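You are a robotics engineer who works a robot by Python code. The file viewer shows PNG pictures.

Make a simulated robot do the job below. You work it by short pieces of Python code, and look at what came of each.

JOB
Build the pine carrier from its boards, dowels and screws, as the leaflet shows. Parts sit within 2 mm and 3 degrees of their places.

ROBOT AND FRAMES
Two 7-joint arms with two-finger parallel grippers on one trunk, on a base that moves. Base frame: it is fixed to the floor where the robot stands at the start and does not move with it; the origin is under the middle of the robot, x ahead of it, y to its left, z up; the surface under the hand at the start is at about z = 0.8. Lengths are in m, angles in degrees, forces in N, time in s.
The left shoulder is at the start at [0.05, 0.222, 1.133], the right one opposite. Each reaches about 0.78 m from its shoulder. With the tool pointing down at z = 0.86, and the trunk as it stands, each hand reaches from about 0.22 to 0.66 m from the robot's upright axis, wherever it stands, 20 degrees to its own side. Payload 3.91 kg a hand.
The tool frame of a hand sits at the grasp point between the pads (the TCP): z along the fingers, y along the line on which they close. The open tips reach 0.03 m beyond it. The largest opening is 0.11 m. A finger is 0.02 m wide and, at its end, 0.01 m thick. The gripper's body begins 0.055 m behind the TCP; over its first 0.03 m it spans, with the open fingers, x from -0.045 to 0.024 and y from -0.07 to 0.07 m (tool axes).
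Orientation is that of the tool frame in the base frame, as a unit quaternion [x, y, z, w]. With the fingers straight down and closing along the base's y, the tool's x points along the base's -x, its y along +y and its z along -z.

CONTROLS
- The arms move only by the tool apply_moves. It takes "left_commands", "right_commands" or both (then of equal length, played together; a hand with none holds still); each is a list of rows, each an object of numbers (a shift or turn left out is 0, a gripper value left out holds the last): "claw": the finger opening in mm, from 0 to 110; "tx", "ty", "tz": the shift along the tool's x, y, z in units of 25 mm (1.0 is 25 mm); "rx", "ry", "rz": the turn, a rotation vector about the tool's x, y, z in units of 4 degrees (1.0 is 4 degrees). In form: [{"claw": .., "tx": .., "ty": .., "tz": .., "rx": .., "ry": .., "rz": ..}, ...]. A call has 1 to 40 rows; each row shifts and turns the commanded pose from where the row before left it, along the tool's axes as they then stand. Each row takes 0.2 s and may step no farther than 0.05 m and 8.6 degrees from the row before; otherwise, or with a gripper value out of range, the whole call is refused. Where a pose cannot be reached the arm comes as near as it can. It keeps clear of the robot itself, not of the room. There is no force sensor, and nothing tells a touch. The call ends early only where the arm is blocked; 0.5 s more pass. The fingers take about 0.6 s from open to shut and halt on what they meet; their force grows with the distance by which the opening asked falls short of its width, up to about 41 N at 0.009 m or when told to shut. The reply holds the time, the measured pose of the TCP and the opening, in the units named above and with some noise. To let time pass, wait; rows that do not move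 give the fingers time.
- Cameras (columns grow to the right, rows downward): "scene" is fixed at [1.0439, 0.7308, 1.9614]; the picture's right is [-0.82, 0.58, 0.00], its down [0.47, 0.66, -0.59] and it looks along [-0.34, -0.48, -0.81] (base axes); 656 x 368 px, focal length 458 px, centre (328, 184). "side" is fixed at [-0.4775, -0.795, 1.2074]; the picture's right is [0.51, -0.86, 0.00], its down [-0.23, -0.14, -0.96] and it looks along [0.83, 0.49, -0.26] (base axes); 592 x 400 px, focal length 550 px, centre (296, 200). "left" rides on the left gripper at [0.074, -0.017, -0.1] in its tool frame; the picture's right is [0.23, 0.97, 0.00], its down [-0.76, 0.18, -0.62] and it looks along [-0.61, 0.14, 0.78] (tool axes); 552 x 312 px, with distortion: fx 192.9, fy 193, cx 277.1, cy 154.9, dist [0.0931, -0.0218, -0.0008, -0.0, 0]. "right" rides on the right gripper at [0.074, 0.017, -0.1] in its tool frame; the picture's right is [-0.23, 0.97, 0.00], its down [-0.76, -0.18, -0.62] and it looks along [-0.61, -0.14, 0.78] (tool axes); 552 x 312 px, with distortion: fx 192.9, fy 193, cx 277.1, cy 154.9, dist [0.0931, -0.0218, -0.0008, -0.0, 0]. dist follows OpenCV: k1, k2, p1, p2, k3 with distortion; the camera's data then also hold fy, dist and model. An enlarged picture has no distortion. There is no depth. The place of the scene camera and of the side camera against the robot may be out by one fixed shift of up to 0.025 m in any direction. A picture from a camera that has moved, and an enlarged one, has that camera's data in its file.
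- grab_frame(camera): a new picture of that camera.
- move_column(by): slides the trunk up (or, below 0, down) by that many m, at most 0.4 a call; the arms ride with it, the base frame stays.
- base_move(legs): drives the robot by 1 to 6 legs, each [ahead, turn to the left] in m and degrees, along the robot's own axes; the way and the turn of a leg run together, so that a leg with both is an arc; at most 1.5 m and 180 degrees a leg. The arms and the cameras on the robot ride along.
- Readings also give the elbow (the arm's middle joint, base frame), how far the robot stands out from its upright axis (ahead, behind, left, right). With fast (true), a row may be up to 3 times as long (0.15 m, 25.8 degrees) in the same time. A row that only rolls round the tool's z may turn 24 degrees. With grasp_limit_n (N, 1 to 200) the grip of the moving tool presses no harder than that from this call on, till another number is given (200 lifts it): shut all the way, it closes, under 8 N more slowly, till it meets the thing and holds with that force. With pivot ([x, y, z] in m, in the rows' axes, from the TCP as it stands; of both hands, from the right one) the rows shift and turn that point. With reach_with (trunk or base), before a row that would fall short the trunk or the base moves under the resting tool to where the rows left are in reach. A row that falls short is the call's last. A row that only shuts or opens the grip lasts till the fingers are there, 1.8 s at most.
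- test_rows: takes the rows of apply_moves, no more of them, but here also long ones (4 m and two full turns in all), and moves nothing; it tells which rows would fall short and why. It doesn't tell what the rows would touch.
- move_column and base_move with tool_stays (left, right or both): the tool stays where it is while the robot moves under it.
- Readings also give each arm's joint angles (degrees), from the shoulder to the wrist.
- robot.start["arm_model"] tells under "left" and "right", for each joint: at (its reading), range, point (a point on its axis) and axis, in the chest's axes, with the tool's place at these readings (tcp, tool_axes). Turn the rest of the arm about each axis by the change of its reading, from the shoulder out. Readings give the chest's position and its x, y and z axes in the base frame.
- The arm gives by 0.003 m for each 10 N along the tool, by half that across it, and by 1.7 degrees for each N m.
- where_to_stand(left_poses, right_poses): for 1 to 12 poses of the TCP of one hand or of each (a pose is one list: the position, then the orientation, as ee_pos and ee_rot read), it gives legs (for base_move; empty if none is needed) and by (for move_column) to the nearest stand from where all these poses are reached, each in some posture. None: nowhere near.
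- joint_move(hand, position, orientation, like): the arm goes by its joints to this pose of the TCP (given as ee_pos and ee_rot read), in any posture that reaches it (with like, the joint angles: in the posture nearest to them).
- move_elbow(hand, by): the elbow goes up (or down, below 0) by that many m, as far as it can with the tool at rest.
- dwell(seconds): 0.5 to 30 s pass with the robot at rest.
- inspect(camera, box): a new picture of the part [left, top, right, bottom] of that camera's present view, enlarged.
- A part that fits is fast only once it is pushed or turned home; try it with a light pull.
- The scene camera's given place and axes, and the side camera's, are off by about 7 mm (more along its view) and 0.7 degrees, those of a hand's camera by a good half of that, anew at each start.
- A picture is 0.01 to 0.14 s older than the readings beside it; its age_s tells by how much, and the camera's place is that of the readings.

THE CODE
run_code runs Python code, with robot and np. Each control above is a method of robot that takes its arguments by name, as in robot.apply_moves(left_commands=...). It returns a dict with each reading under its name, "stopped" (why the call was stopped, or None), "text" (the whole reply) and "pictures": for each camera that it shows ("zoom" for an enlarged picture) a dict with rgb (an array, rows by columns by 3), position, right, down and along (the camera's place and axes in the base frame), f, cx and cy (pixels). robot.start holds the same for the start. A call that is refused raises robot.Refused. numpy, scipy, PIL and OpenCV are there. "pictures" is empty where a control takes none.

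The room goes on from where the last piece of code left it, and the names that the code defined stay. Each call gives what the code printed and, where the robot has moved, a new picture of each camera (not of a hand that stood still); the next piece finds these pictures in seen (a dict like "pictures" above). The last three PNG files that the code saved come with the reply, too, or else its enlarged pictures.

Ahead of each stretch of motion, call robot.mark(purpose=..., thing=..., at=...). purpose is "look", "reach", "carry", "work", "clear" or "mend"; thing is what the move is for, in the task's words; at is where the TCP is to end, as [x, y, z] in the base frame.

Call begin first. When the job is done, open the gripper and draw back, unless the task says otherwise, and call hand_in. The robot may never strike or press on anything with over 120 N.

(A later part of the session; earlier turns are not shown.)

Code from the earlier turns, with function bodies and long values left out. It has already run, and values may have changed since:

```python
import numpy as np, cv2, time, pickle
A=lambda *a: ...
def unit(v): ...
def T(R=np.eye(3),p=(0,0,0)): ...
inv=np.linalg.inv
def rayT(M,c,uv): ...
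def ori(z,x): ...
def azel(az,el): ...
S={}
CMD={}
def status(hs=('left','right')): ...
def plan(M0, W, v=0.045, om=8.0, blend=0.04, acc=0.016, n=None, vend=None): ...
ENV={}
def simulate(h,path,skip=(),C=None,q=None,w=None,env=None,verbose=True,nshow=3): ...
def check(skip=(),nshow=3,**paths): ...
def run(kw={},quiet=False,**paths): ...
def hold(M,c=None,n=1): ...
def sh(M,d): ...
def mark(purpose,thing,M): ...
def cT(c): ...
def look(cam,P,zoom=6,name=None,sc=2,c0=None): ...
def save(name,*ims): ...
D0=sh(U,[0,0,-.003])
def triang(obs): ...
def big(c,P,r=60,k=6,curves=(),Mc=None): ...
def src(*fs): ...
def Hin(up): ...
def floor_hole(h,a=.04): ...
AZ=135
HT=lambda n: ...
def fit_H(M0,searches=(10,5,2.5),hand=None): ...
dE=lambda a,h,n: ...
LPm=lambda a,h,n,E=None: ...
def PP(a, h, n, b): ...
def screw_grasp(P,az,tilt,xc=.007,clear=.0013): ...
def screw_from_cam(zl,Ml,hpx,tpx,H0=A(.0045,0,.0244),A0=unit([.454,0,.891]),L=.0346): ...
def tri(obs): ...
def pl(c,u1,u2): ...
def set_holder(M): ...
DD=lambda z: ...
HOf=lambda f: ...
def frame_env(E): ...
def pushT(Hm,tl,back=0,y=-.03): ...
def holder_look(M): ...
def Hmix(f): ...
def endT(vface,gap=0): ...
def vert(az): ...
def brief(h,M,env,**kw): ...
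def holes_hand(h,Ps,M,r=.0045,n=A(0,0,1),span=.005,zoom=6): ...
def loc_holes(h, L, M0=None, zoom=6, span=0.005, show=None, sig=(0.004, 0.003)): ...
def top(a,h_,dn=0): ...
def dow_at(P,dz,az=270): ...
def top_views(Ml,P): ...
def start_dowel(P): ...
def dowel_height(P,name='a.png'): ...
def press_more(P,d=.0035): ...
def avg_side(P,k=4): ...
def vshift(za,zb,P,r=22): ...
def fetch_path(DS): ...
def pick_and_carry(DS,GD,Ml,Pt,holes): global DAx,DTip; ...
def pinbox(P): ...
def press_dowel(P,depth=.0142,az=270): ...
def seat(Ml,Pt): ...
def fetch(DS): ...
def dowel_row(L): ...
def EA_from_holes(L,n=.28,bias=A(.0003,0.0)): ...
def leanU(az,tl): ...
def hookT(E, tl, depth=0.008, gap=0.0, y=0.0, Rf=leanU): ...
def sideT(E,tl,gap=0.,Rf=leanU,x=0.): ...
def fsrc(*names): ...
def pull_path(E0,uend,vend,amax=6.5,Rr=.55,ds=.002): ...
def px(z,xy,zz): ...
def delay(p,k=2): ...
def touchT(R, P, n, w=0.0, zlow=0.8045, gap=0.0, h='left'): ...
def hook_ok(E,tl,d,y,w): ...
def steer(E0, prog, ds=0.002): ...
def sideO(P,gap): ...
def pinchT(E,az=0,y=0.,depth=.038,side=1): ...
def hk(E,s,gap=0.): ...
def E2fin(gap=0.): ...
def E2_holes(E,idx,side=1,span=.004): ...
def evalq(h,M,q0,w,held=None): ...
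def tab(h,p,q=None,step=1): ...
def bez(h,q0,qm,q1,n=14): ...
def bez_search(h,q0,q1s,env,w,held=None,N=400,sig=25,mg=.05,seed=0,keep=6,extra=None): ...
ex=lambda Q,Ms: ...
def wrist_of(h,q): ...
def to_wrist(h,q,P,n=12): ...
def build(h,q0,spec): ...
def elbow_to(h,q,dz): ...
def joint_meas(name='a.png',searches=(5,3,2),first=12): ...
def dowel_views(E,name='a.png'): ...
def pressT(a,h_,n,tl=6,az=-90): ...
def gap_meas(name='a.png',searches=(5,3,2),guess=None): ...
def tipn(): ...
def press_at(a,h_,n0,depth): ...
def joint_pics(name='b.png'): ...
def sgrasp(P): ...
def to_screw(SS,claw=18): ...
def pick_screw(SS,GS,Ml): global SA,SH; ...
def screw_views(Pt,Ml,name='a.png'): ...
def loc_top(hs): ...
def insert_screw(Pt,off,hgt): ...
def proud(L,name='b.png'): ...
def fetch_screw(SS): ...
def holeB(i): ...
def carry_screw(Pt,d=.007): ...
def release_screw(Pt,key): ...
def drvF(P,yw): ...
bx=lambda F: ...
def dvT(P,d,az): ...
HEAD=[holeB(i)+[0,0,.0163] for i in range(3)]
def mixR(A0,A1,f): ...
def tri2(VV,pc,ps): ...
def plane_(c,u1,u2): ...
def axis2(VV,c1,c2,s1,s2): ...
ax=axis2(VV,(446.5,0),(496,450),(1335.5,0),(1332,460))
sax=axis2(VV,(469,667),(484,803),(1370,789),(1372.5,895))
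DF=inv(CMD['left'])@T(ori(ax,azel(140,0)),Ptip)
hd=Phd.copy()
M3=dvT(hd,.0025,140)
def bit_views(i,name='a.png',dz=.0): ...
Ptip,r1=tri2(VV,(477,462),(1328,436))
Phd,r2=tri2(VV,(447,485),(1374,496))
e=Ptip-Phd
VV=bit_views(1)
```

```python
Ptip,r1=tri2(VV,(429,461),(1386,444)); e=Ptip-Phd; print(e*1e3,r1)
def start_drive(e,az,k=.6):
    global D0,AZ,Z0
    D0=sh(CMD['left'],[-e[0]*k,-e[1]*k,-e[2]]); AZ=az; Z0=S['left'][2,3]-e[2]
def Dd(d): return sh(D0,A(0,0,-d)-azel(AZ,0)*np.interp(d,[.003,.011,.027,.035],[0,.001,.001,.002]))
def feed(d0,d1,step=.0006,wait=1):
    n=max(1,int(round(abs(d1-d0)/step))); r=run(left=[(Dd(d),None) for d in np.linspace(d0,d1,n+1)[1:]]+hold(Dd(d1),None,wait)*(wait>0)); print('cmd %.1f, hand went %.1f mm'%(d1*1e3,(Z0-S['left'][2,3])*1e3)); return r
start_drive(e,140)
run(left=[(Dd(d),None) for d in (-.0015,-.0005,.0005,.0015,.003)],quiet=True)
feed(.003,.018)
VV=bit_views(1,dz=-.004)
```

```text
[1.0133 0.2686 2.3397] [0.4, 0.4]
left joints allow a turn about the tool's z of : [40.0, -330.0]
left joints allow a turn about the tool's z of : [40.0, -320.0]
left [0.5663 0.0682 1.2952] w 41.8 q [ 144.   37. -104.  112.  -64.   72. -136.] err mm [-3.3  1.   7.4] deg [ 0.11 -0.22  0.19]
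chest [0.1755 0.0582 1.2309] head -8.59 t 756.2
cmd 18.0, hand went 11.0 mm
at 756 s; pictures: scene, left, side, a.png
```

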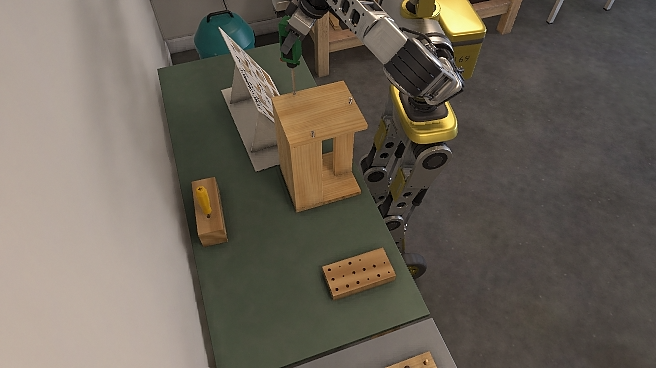

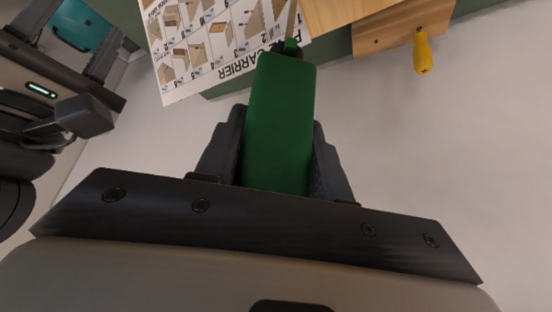

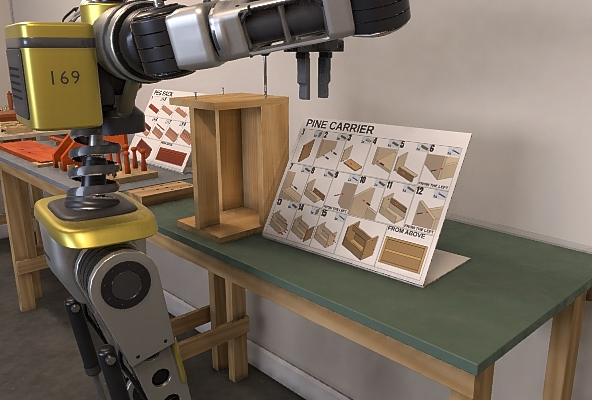

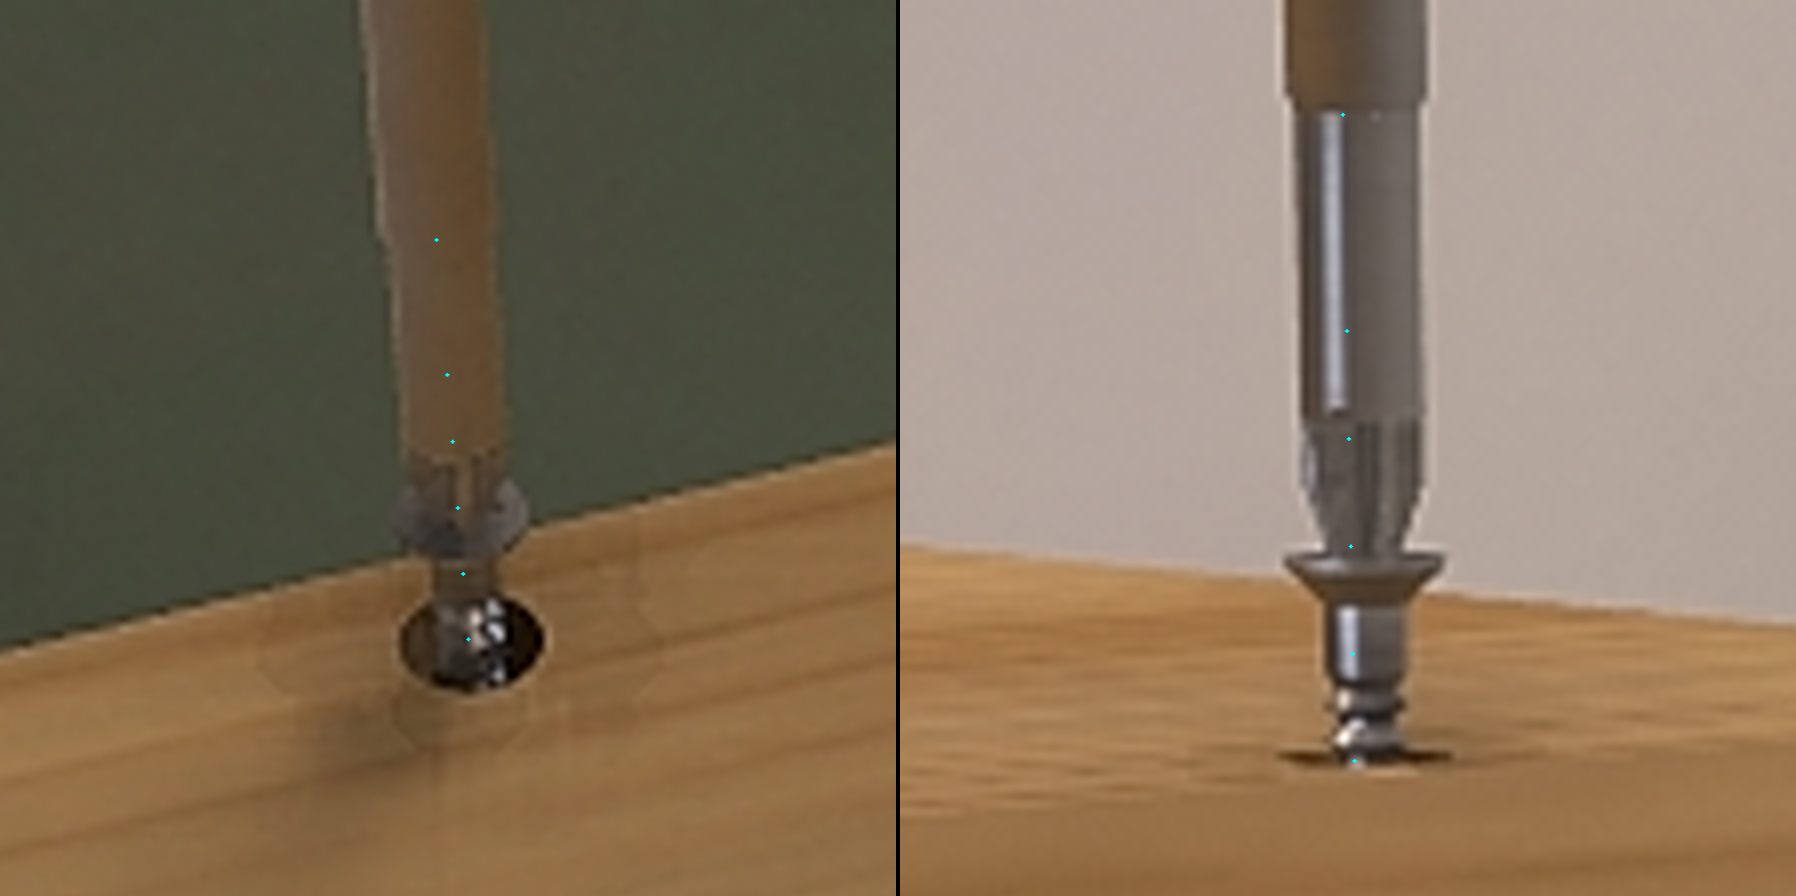

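```python
feed(.018,.0345,wait=4)
VV=bit_views(1,dz=-.010)
```

```text
left joints allow a turn about the tool's z of : [40.0, -320.0]
left [0.5653 0.0672 1.2844] w 41.8 q [ 143.   37. -104.  114.  -65.   70. -135.] err mm [-5.1  0.6 13.1] deg [ 0.04 -0.37  0.84]
chest [0.1749 0.0583 1.2309] head -8.60 t 765.3
cmd 34.5, hand went 21.8 mm
at 765 s; pictures: scene, left, side, a.png
```

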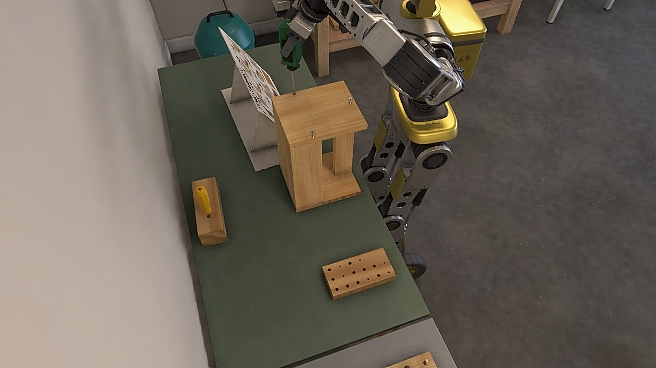

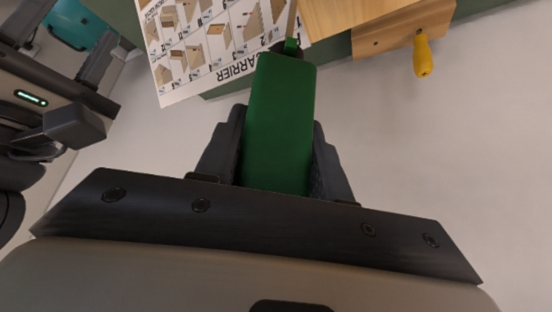

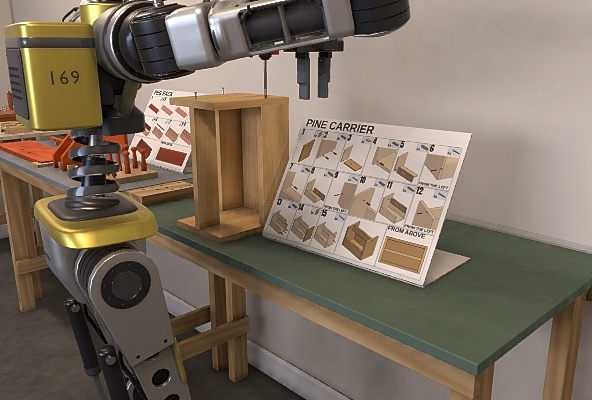

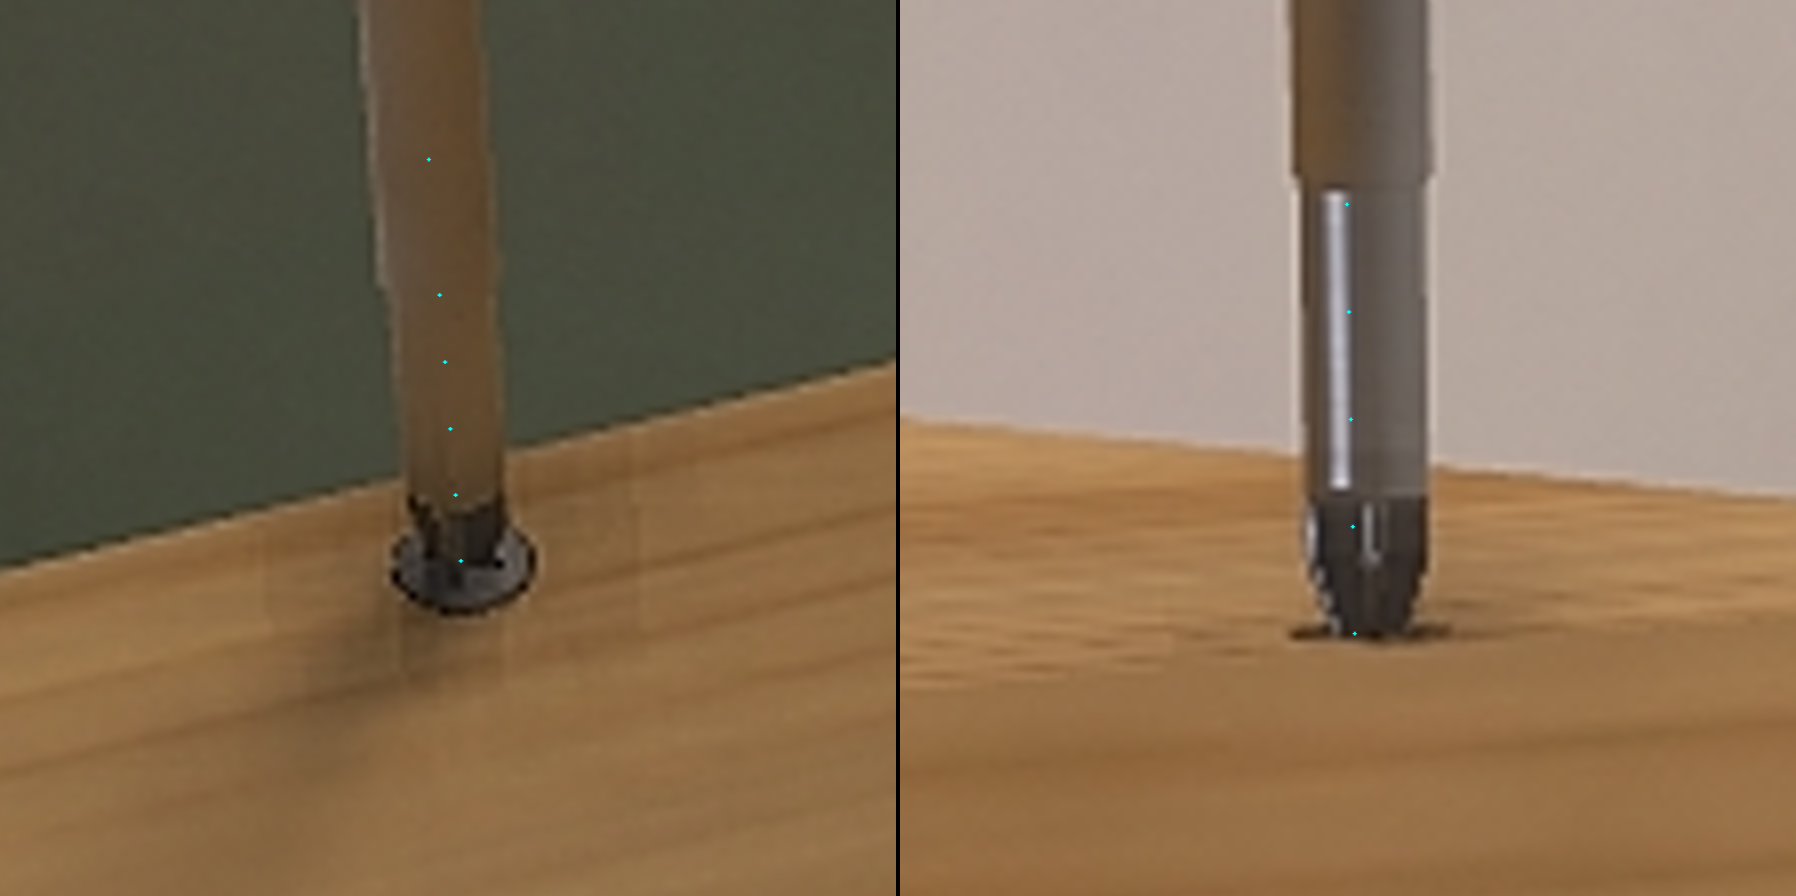

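```python
import inspect as _ins
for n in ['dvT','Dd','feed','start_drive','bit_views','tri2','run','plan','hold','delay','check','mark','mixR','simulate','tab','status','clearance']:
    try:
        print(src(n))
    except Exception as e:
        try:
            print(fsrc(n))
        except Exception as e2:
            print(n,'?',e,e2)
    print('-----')
status()
```

```text
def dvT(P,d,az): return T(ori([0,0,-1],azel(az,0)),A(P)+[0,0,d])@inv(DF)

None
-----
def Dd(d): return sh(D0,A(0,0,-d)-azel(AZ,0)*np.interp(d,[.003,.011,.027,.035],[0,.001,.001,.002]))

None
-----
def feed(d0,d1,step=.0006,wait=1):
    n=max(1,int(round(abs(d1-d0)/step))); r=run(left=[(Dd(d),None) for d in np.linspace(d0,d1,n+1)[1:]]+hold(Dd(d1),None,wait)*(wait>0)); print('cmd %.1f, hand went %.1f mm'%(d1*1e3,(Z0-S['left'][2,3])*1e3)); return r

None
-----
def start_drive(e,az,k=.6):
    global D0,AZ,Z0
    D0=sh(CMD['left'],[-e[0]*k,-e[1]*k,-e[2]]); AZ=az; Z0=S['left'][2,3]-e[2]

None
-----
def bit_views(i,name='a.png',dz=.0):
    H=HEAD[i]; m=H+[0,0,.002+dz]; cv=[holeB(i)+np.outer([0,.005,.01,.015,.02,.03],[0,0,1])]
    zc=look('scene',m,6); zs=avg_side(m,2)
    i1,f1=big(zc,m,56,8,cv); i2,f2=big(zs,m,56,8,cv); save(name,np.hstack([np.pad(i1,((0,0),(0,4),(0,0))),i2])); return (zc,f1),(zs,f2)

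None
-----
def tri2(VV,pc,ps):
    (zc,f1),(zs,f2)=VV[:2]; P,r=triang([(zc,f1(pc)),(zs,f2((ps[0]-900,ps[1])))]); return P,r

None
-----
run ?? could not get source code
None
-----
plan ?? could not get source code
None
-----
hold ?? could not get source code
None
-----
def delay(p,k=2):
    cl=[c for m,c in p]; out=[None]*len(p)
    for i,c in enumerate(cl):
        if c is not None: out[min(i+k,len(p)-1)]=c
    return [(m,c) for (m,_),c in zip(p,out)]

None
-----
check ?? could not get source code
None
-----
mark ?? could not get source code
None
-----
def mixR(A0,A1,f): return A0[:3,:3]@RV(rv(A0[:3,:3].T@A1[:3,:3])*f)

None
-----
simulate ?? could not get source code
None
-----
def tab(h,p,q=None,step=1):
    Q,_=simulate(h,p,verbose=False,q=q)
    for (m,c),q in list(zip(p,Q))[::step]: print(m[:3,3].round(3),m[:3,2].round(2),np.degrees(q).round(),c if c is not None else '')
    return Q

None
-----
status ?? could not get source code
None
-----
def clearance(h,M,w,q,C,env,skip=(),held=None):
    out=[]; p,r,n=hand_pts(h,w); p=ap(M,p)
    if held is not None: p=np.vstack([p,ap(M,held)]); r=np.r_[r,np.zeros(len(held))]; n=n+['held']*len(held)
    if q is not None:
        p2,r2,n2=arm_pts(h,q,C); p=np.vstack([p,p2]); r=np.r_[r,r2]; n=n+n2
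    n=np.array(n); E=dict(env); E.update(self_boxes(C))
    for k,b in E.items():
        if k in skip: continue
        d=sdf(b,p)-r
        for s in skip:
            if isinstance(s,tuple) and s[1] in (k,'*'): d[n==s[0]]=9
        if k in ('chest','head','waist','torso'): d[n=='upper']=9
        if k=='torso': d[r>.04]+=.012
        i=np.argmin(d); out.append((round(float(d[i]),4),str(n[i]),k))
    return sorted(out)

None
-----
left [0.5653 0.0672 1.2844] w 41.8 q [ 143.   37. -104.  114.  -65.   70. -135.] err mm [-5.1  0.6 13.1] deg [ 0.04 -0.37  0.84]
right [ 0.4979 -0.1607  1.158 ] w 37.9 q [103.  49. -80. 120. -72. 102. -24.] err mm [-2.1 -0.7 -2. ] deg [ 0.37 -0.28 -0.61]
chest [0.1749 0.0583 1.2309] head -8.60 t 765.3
at 765 s; pictures: none, as the robot has not moved
```

```python
VV=bit_views(1,dz=-.012)
print(ENV['s2'],ENV['s0'],ENV['s1'])
print(holeB(0),holeB(1),holeB(2))
print(DF)
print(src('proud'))
```

```text
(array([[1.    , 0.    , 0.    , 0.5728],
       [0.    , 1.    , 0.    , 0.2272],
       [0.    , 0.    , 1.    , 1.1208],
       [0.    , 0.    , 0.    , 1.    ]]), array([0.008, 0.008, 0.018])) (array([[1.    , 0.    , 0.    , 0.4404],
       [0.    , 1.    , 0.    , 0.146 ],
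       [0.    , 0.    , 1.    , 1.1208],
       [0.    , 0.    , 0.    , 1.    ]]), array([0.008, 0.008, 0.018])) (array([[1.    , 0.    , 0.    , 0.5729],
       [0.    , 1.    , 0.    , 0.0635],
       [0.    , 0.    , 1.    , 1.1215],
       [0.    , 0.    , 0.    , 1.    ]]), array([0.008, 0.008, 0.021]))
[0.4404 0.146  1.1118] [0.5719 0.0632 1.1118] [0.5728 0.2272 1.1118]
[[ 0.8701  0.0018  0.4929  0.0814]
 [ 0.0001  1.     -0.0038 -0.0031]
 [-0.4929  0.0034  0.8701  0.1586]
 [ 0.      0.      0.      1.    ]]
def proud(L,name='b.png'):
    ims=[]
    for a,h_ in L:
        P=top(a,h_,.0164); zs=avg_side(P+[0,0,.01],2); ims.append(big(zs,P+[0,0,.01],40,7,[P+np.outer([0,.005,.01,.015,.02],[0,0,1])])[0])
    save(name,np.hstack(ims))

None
at 766 s; pictures: a.png
```

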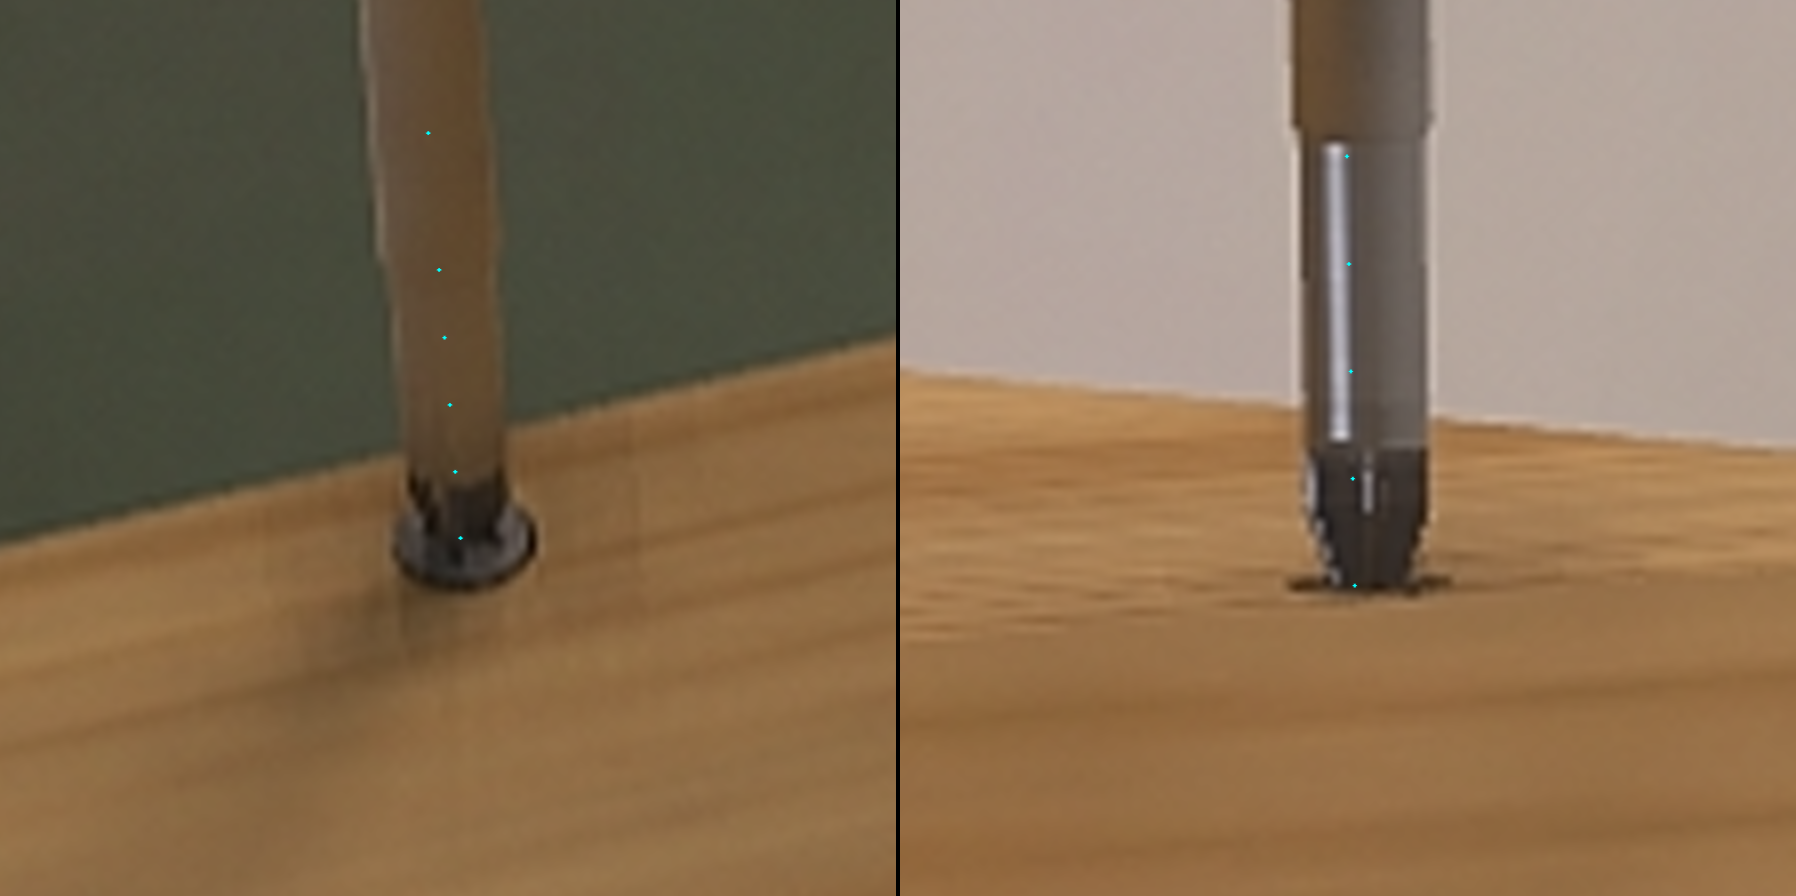

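```python
ENV['s1']=(T(np.eye(3),holeB(1)),A(.004,.004,.0005))
G2=dvT(HEAD[2],.004,150)
W=[Dd(.02),Dd(.0),Dd(-.012),dvT(HEAD[1]*.7+HEAD[2]*.3,.022,143),dvT(HEAD[1]*.15+HEAD[2]*.85,.024,149),dvT(HEAD[2],.018,150),G2]
p=plan(CMD['left'],W,v=.025,om=4,blend=.01,acc=.006,vend=.003)
print(len(p)); Q=tab('left',p,step=2)
check(left=p,skip=(('held','E2'),('held','s1')),nshow=5)
q2=Q[-1]
for az in (105,112,120,130):
    G0=dvT(HEAD[0],.004,az)
    pp=plan(G2,[dvT(HEAD[2],.02,150),dvT(HEAD[0],.02,az),G0,dvT(HEAD[0],-.022,az)],v=.03,om=5)
    simulate('left',pp,skip=(('held','E2'),('held','s0'),('held','s2'),('held','H')),q=q2,nshow=4)
```

```text
15
[0.57  0.067 1.277] [ 0.38 -0.31 -0.87] [ 142.   37. -105.  114.  -66.   69. -135.] 
[0.569 0.068 1.304] [ 0.38 -0.31 -0.87] [ 143.   36. -103.  110.  -63.   73. -138.] 
[0.568 0.101 1.325] [ 0.39 -0.3  -0.87] [ 146.   41. -102.  110.  -61.   77. -140.] 
[0.568 0.146 1.329] [ 0.4  -0.28 -0.87] [ 148.   49. -103.  113.  -61.   81. -142.] 
[0.568 0.187 1.33 ] [ 0.42 -0.26 -0.87] [ 150.   55. -104.  114.  -62.   85. -144.] 
[0.568 0.217 1.328] [ 0.43 -0.25 -0.87] [ 151.   60. -105.  115.  -63.   88. -145.] 
[0.568 0.233 1.318] [ 0.43 -0.24 -0.87] [ 151.   63. -106.  117.  -64.   88. -146.] 
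[0.568 0.233 1.31 ] [ 0.43 -0.24 -0.87] [ 151.   64. -106.  118.  -65.   88. -146.] 
left 15 rows; ik err 0.0 mm; limit margin (19, 1, 13); q end [ 151.   64. -106.  118.  -65.   88. -146.] clear [(6, 'held', 's2', 14), (6, 'held', 'S1', 0), (40, 'held', 'S2', 14), (45, 'held', 'F', 0), (104, 'held', 'sheet', 0)]
arm gap (0.084, 'finger', 'cam', 0)
test_rows: every row is in reach 
left 12 rows; ik err 0.0 mm; limit margin (1, 7, 10); q end [ 148.   64.  -94.  133.  -43.   77. -171.] clear [(52, 'held', 'S2', 0), (58, 'body', 'chest', 11), (72, 'held', 'F', 0), (80, 'body', 'head', 10)]
left 10 rows; ik err 0.0 mm; limit margin (9, 7, 8); q end [ 150.   63.  -95.  134.  -45.   77. -162.] clear [(52, 'held', 'S2', 0), (53, 'body', 'chest', 9), (72, 'held', 'F', 0), (74, 'body', 'head', 8)]
left 9 rows; ik err 0.0 mm; limit margin (8, 4, 8); q end [ 152.   62.  -95.  136.  -47.   77. -153.] clear [(51, 'body', 'chest', 8), (52, 'held', 'S2', 0), (66, 'body', 'head', 7), (72, 'held', 'F', 0)]
left 8 rows; ik err 0.0 mm; limit margin (7, 4, 7); q end [ 156.   60.  -96.  137.  -49.   77. -140.] clear [(41, 'cam', 'chest', 7), (52, 'held', 'S2', 0), (53, 'body', 'head', 6), (72, 'held', 'F', 0)]
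at 766 s; pictures: scene, side
```

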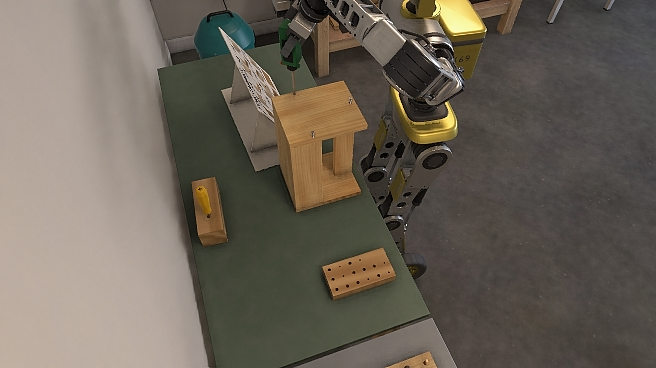

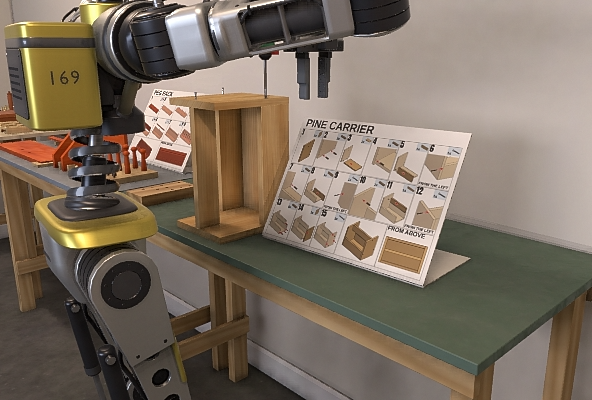

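```python
mark('work','screw',Dd(.0365))
feed(.0345,.0365,wait=3); status()
W=[Dd(.02),Dd(.0),Dd(-.012),dvT(HEAD[1]*.7+HEAD[2]*.3,.022,143),dvT(HEAD[1]*.15+HEAD[2]*.85,.024,149),dvT(HEAD[2],.018,150),G2]
p=plan(CMD['left'],W,v=.022,om=4,blend=.01,acc=.005,vend=.003)
mark('carry','driver',G2)
r=run(left=p+hold(G2,None,1)); status()
VV=bit_views(2)
```

```text
left joints allow a turn about the tool's z of : [40.0, -320.0]
left [0.5655 0.0673 1.285 ] w 41.8 q [ 143.   37. -104.  114.  -66.   70. -134.] err mm [-4.9  0.7 15.7] deg [-0.12 -0.45  0.93]
chest [0.175  0.0583 1.2309] head -8.60 t 767.1
cmd 36.5, hand went 21.2 mm
left [0.5655 0.0673 1.285 ] w 41.8 q [ 143.   37. -104.  114.  -66.   70. -134.] err mm [-4.9  0.7 15.7] deg [-0.12 -0.45  0.93]
right [ 0.4979 -0.1606  1.158 ] w 37.9 q [103.  49. -80. 120. -72. 102. -24.] err mm [-2.1 -0.6 -2. ] deg [ 0.37 -0.28 -0.61]
chest [0.175  0.0583 1.2309] head -8.60 t 767.1
left joints allow a turn about the tool's z of : [30.0, -320.0]
left [0.5673 0.2342 1.3083] w 41.8 q [ 148.   65. -102.  119.  -66.   90. -145.] err mm [-0.3  1.2 -1.9] deg [ 0.33 -0.37 -0.3 ]
chest [0.1759 0.0575 1.2298] head -8.60 t 770.7
left [0.5673 0.2342 1.3083] w 41.8 q [ 148.   65. -102.  119.  -66.   90. -145.] err mm [-0.3  1.2 -1.9] deg [ 0.33 -0.37 -0.3 ]
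right [ 0.4998 -0.1609  1.1587] w 37.9 q [103.  49. -80. 120. -72. 102. -24.] err mm [-0.2 -0.9 -1.3] deg [ 0.34 -0.12 -0.61]
chest [0.1759 0.0575 1.2298] head -8.60 t 770.7
at 771 s; pictures: scene, left, side, a.png
```

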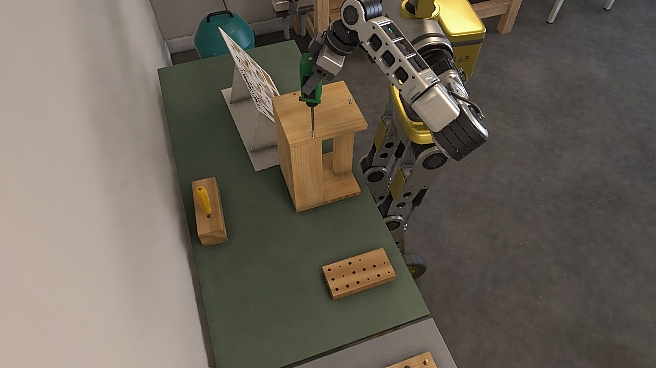

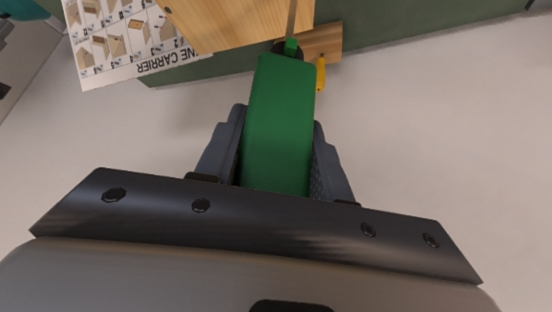

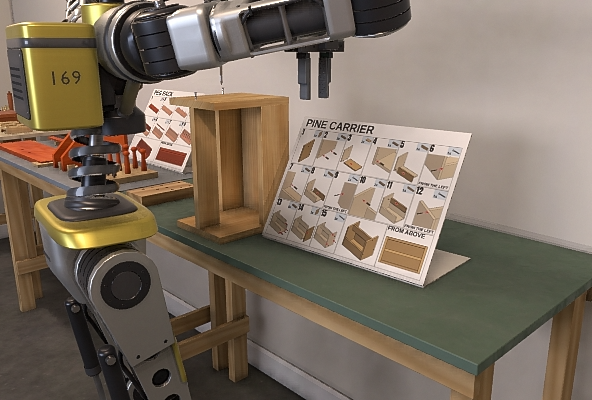

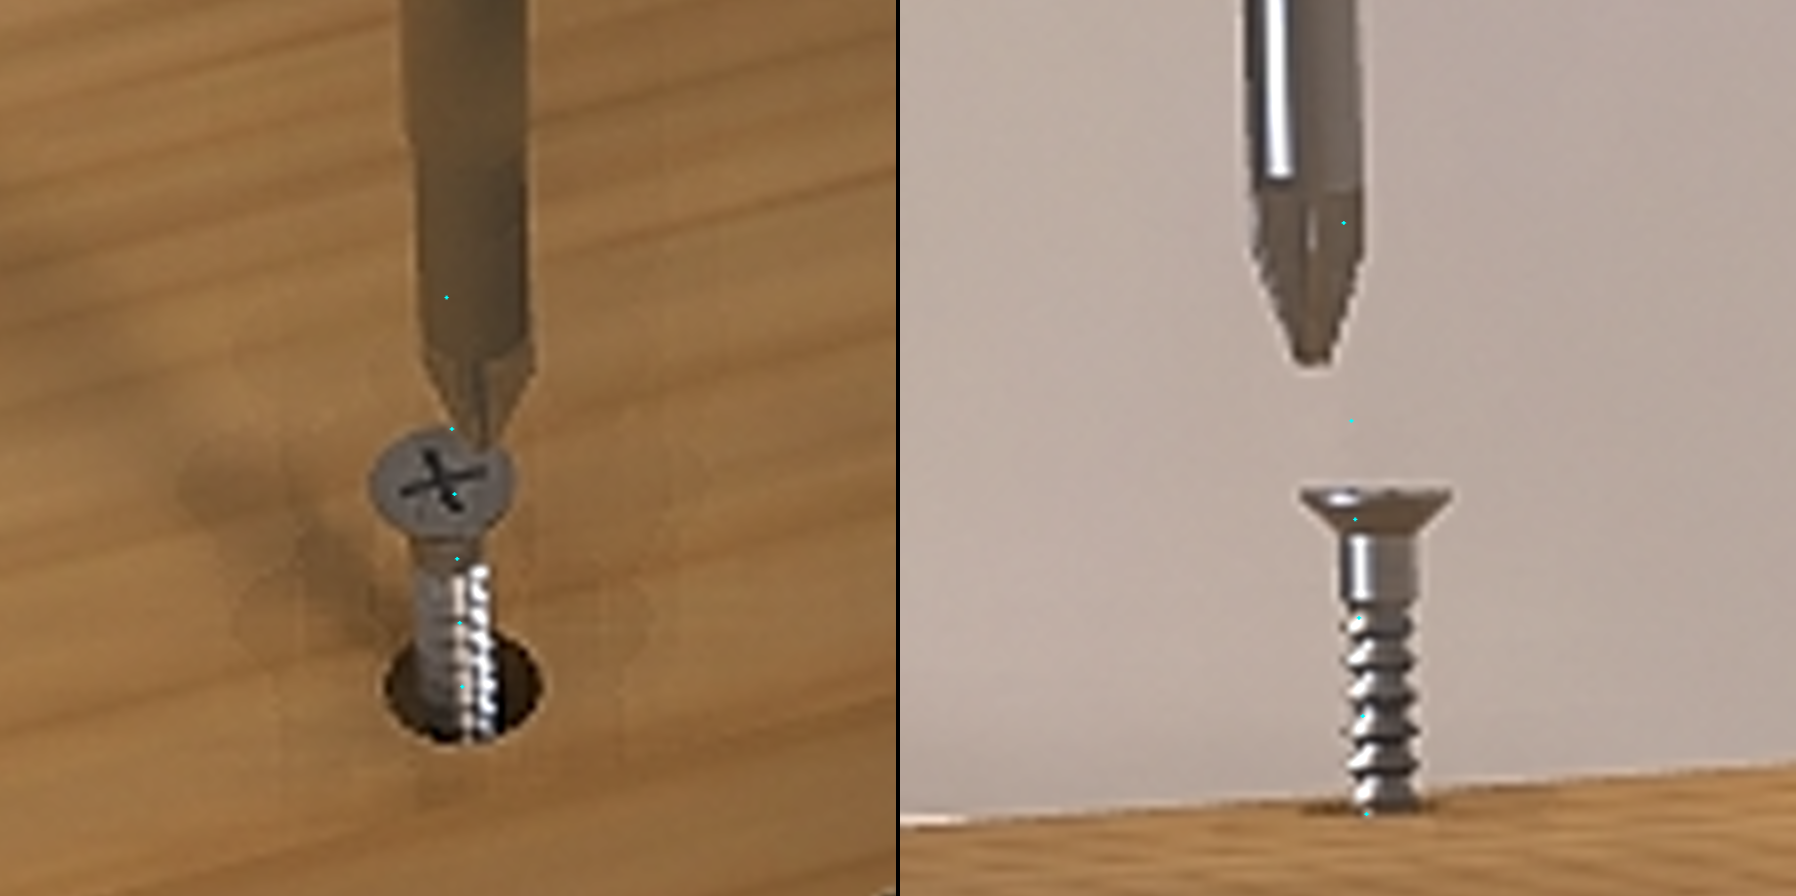

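```python
tip,r1=tri2(VV,(486,447),(1313,362)); hd,r2=tri2(VV,(442,484),(1376,492)); print(tip,r1,hd,r2,(tip-hd)*1e3, (hd-HEAD[2])*1e3)
```

```text
[0.5727 0.231  1.1344] [0.56, 0.56] [0.5738 0.2272 1.128 ] [0.35, 0.35] [-1.1474  3.8202  6.4161] [ 0.9551 -0.0601 -0.0814]
at 771 s; pictures: none, as the robot has not moved
```

```python
e=tip-hd
M=sh(CMD['left'],[-e[0]*.8,-e[1]*.85,-.003]); mark('carry','driver',M)
r=run(left=plan(CMD['left'],[M],n=2)+hold(M,None,1)); status()
VV=bit_views(2)
```

```text
left joints allow a turn about the tool's z of : [30.0, -320.0]
left [0.5672 0.2306 1.3079] w 41.8 q [ 147.   65. -102.  119.  -66.   89. -145.] err mm [-1.3  0.8  0.7] deg [ 0.33 -0.37 -0.3 ]
chest [0.1759 0.0574 1.2298] head -8.60 t 771.4
left [0.5672 0.2306 1.3079] w 41.8 q [ 147.   65. -102.  119.  -66.   89. -145.] err mm [-1.3  0.8  0.7] deg [ 0.33 -0.37 -0.3 ]
right [ 0.4998 -0.161   1.1586] w 37.9 q [103.  49. -80. 120. -72. 102. -24.] err mm [-0.2 -1.  -1.4] deg [ 0.41 -0.02 -0.61]
chest [0.1759 0.0574 1.2298] head -8.60 t 771.4
at 771 s; pictures: scene, left, side, a.png
```

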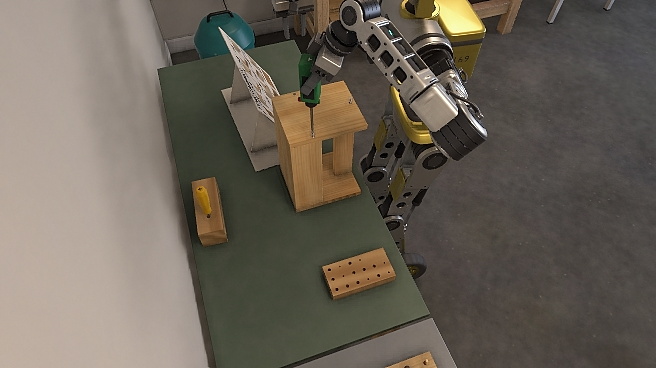

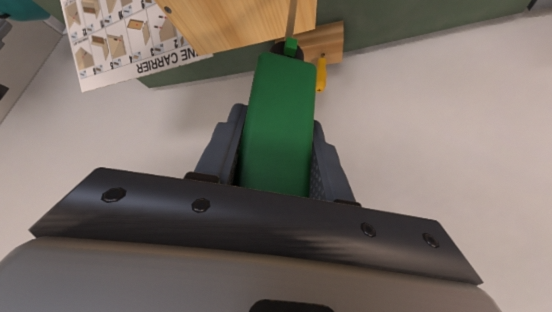

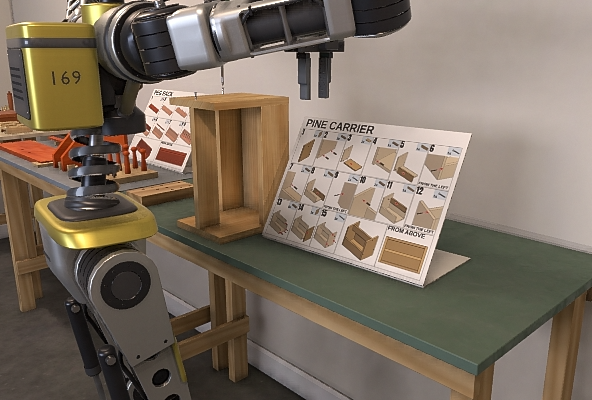

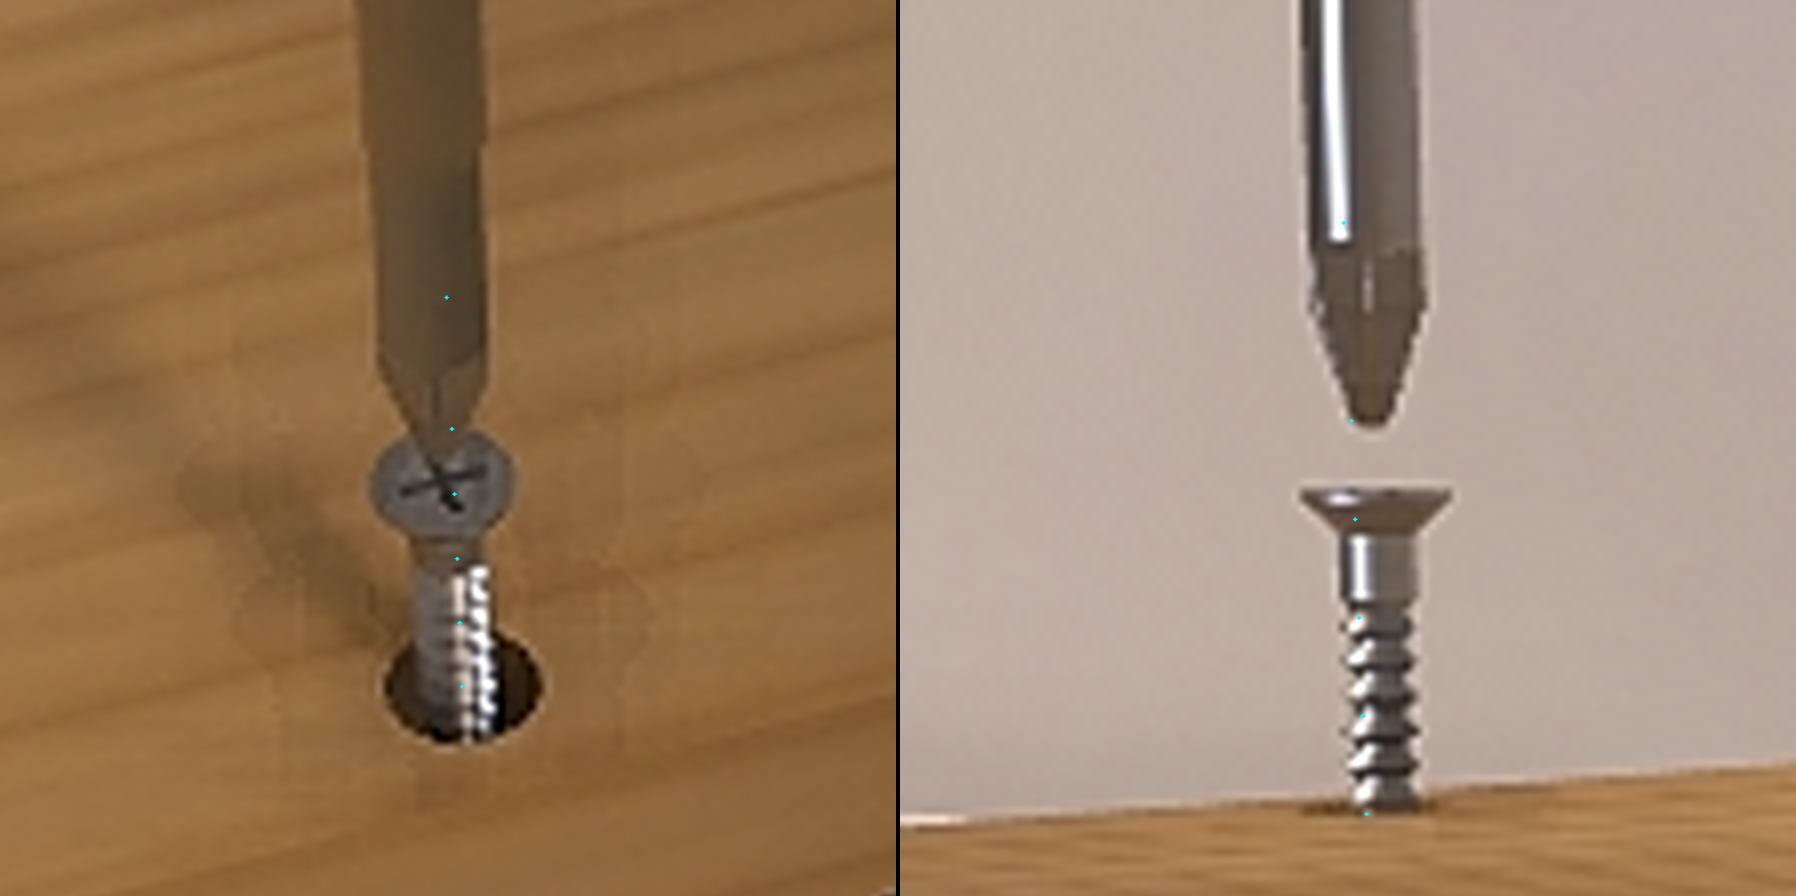

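```python
tip,r1=tri2(VV,(438,458),(1371,424)); e=tip-hd; print(tip,r1,e*1e3)
assert np.linalg.norm(e[:2])<.0013
start_drive(e,150); mark('work','screw',Dd(.003))
r=run(left=[(Dd(d),None) for d in (-.0015,-.0005,.0005,.0015,.003)]); 
VV=bit_views(2)
```

```text
[0.5744 0.2283 1.1314] [0.42, 0.42] [0.5569 1.0951 3.3507]
left joints allow a turn about the tool's z of : [30.0, -320.0]
left [0.5682 0.2291 1.3032] w 41.8 q [ 147.   65. -102.  120.  -67.   88. -144.] err mm [-0.1 -0.   2.3] deg [ 0.34 -0.51 -0.44]
chest [0.1756 0.0573 1.2299] head -8.59 t 772.6
at 773 s; pictures: scene, left, side, a.png
```

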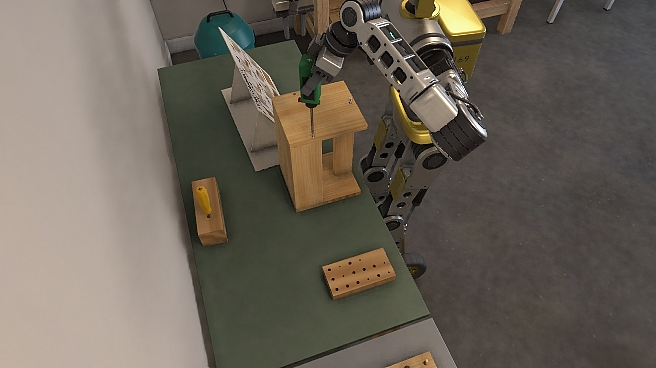

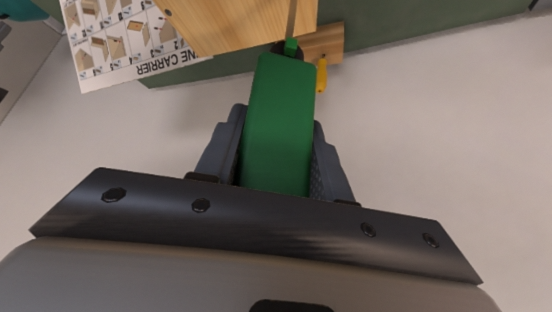

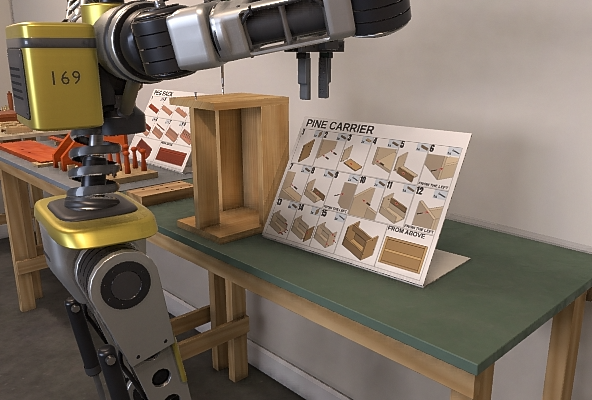

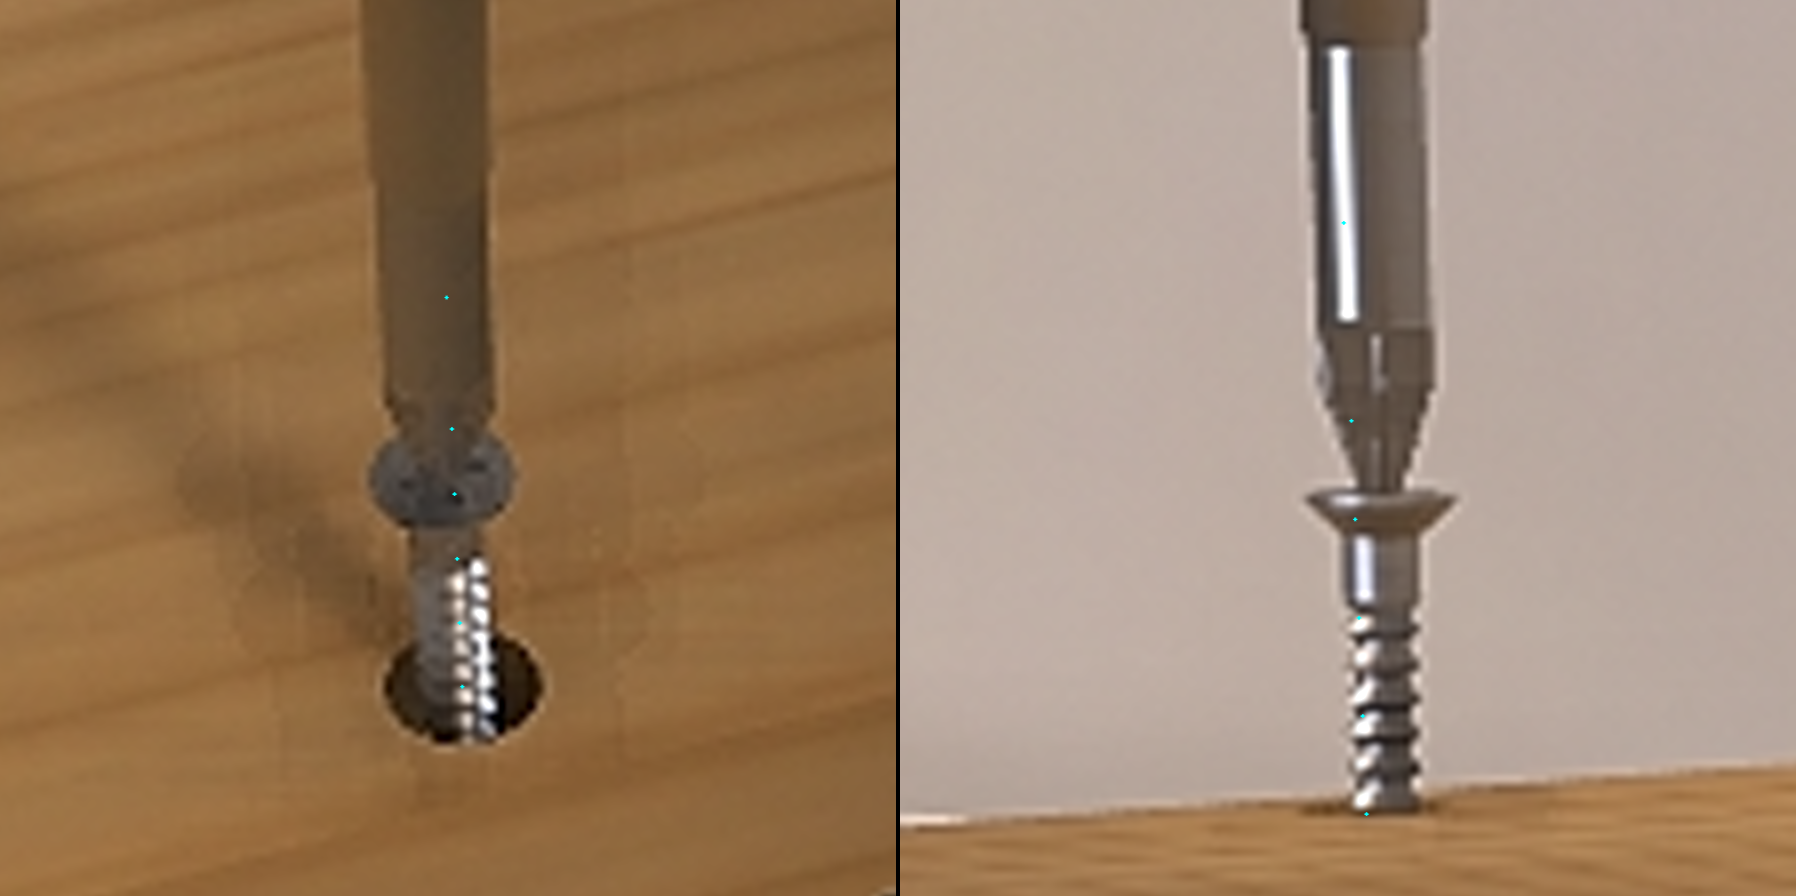

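```python
mark('work','screw',Dd(.018))
feed(.003,.018)
VV=bit_views(2,dz=-.008)
```

```text
left joints allow a turn about the tool's z of : [30.0, -320.0]
left [0.5654 0.2286 1.2943] w 41.8 q [ 146.   66. -102.  122.  -68.   88. -143.] err mm [-3.7 -0.   8.4] deg [ 0.49 -0.8   0.27]
chest [0.1751 0.0583 1.23  ] head -8.60 t 777.9
cmd 18.0, hand went 10.2 mm
at 778 s; pictures: scene, left, side, a.png
```

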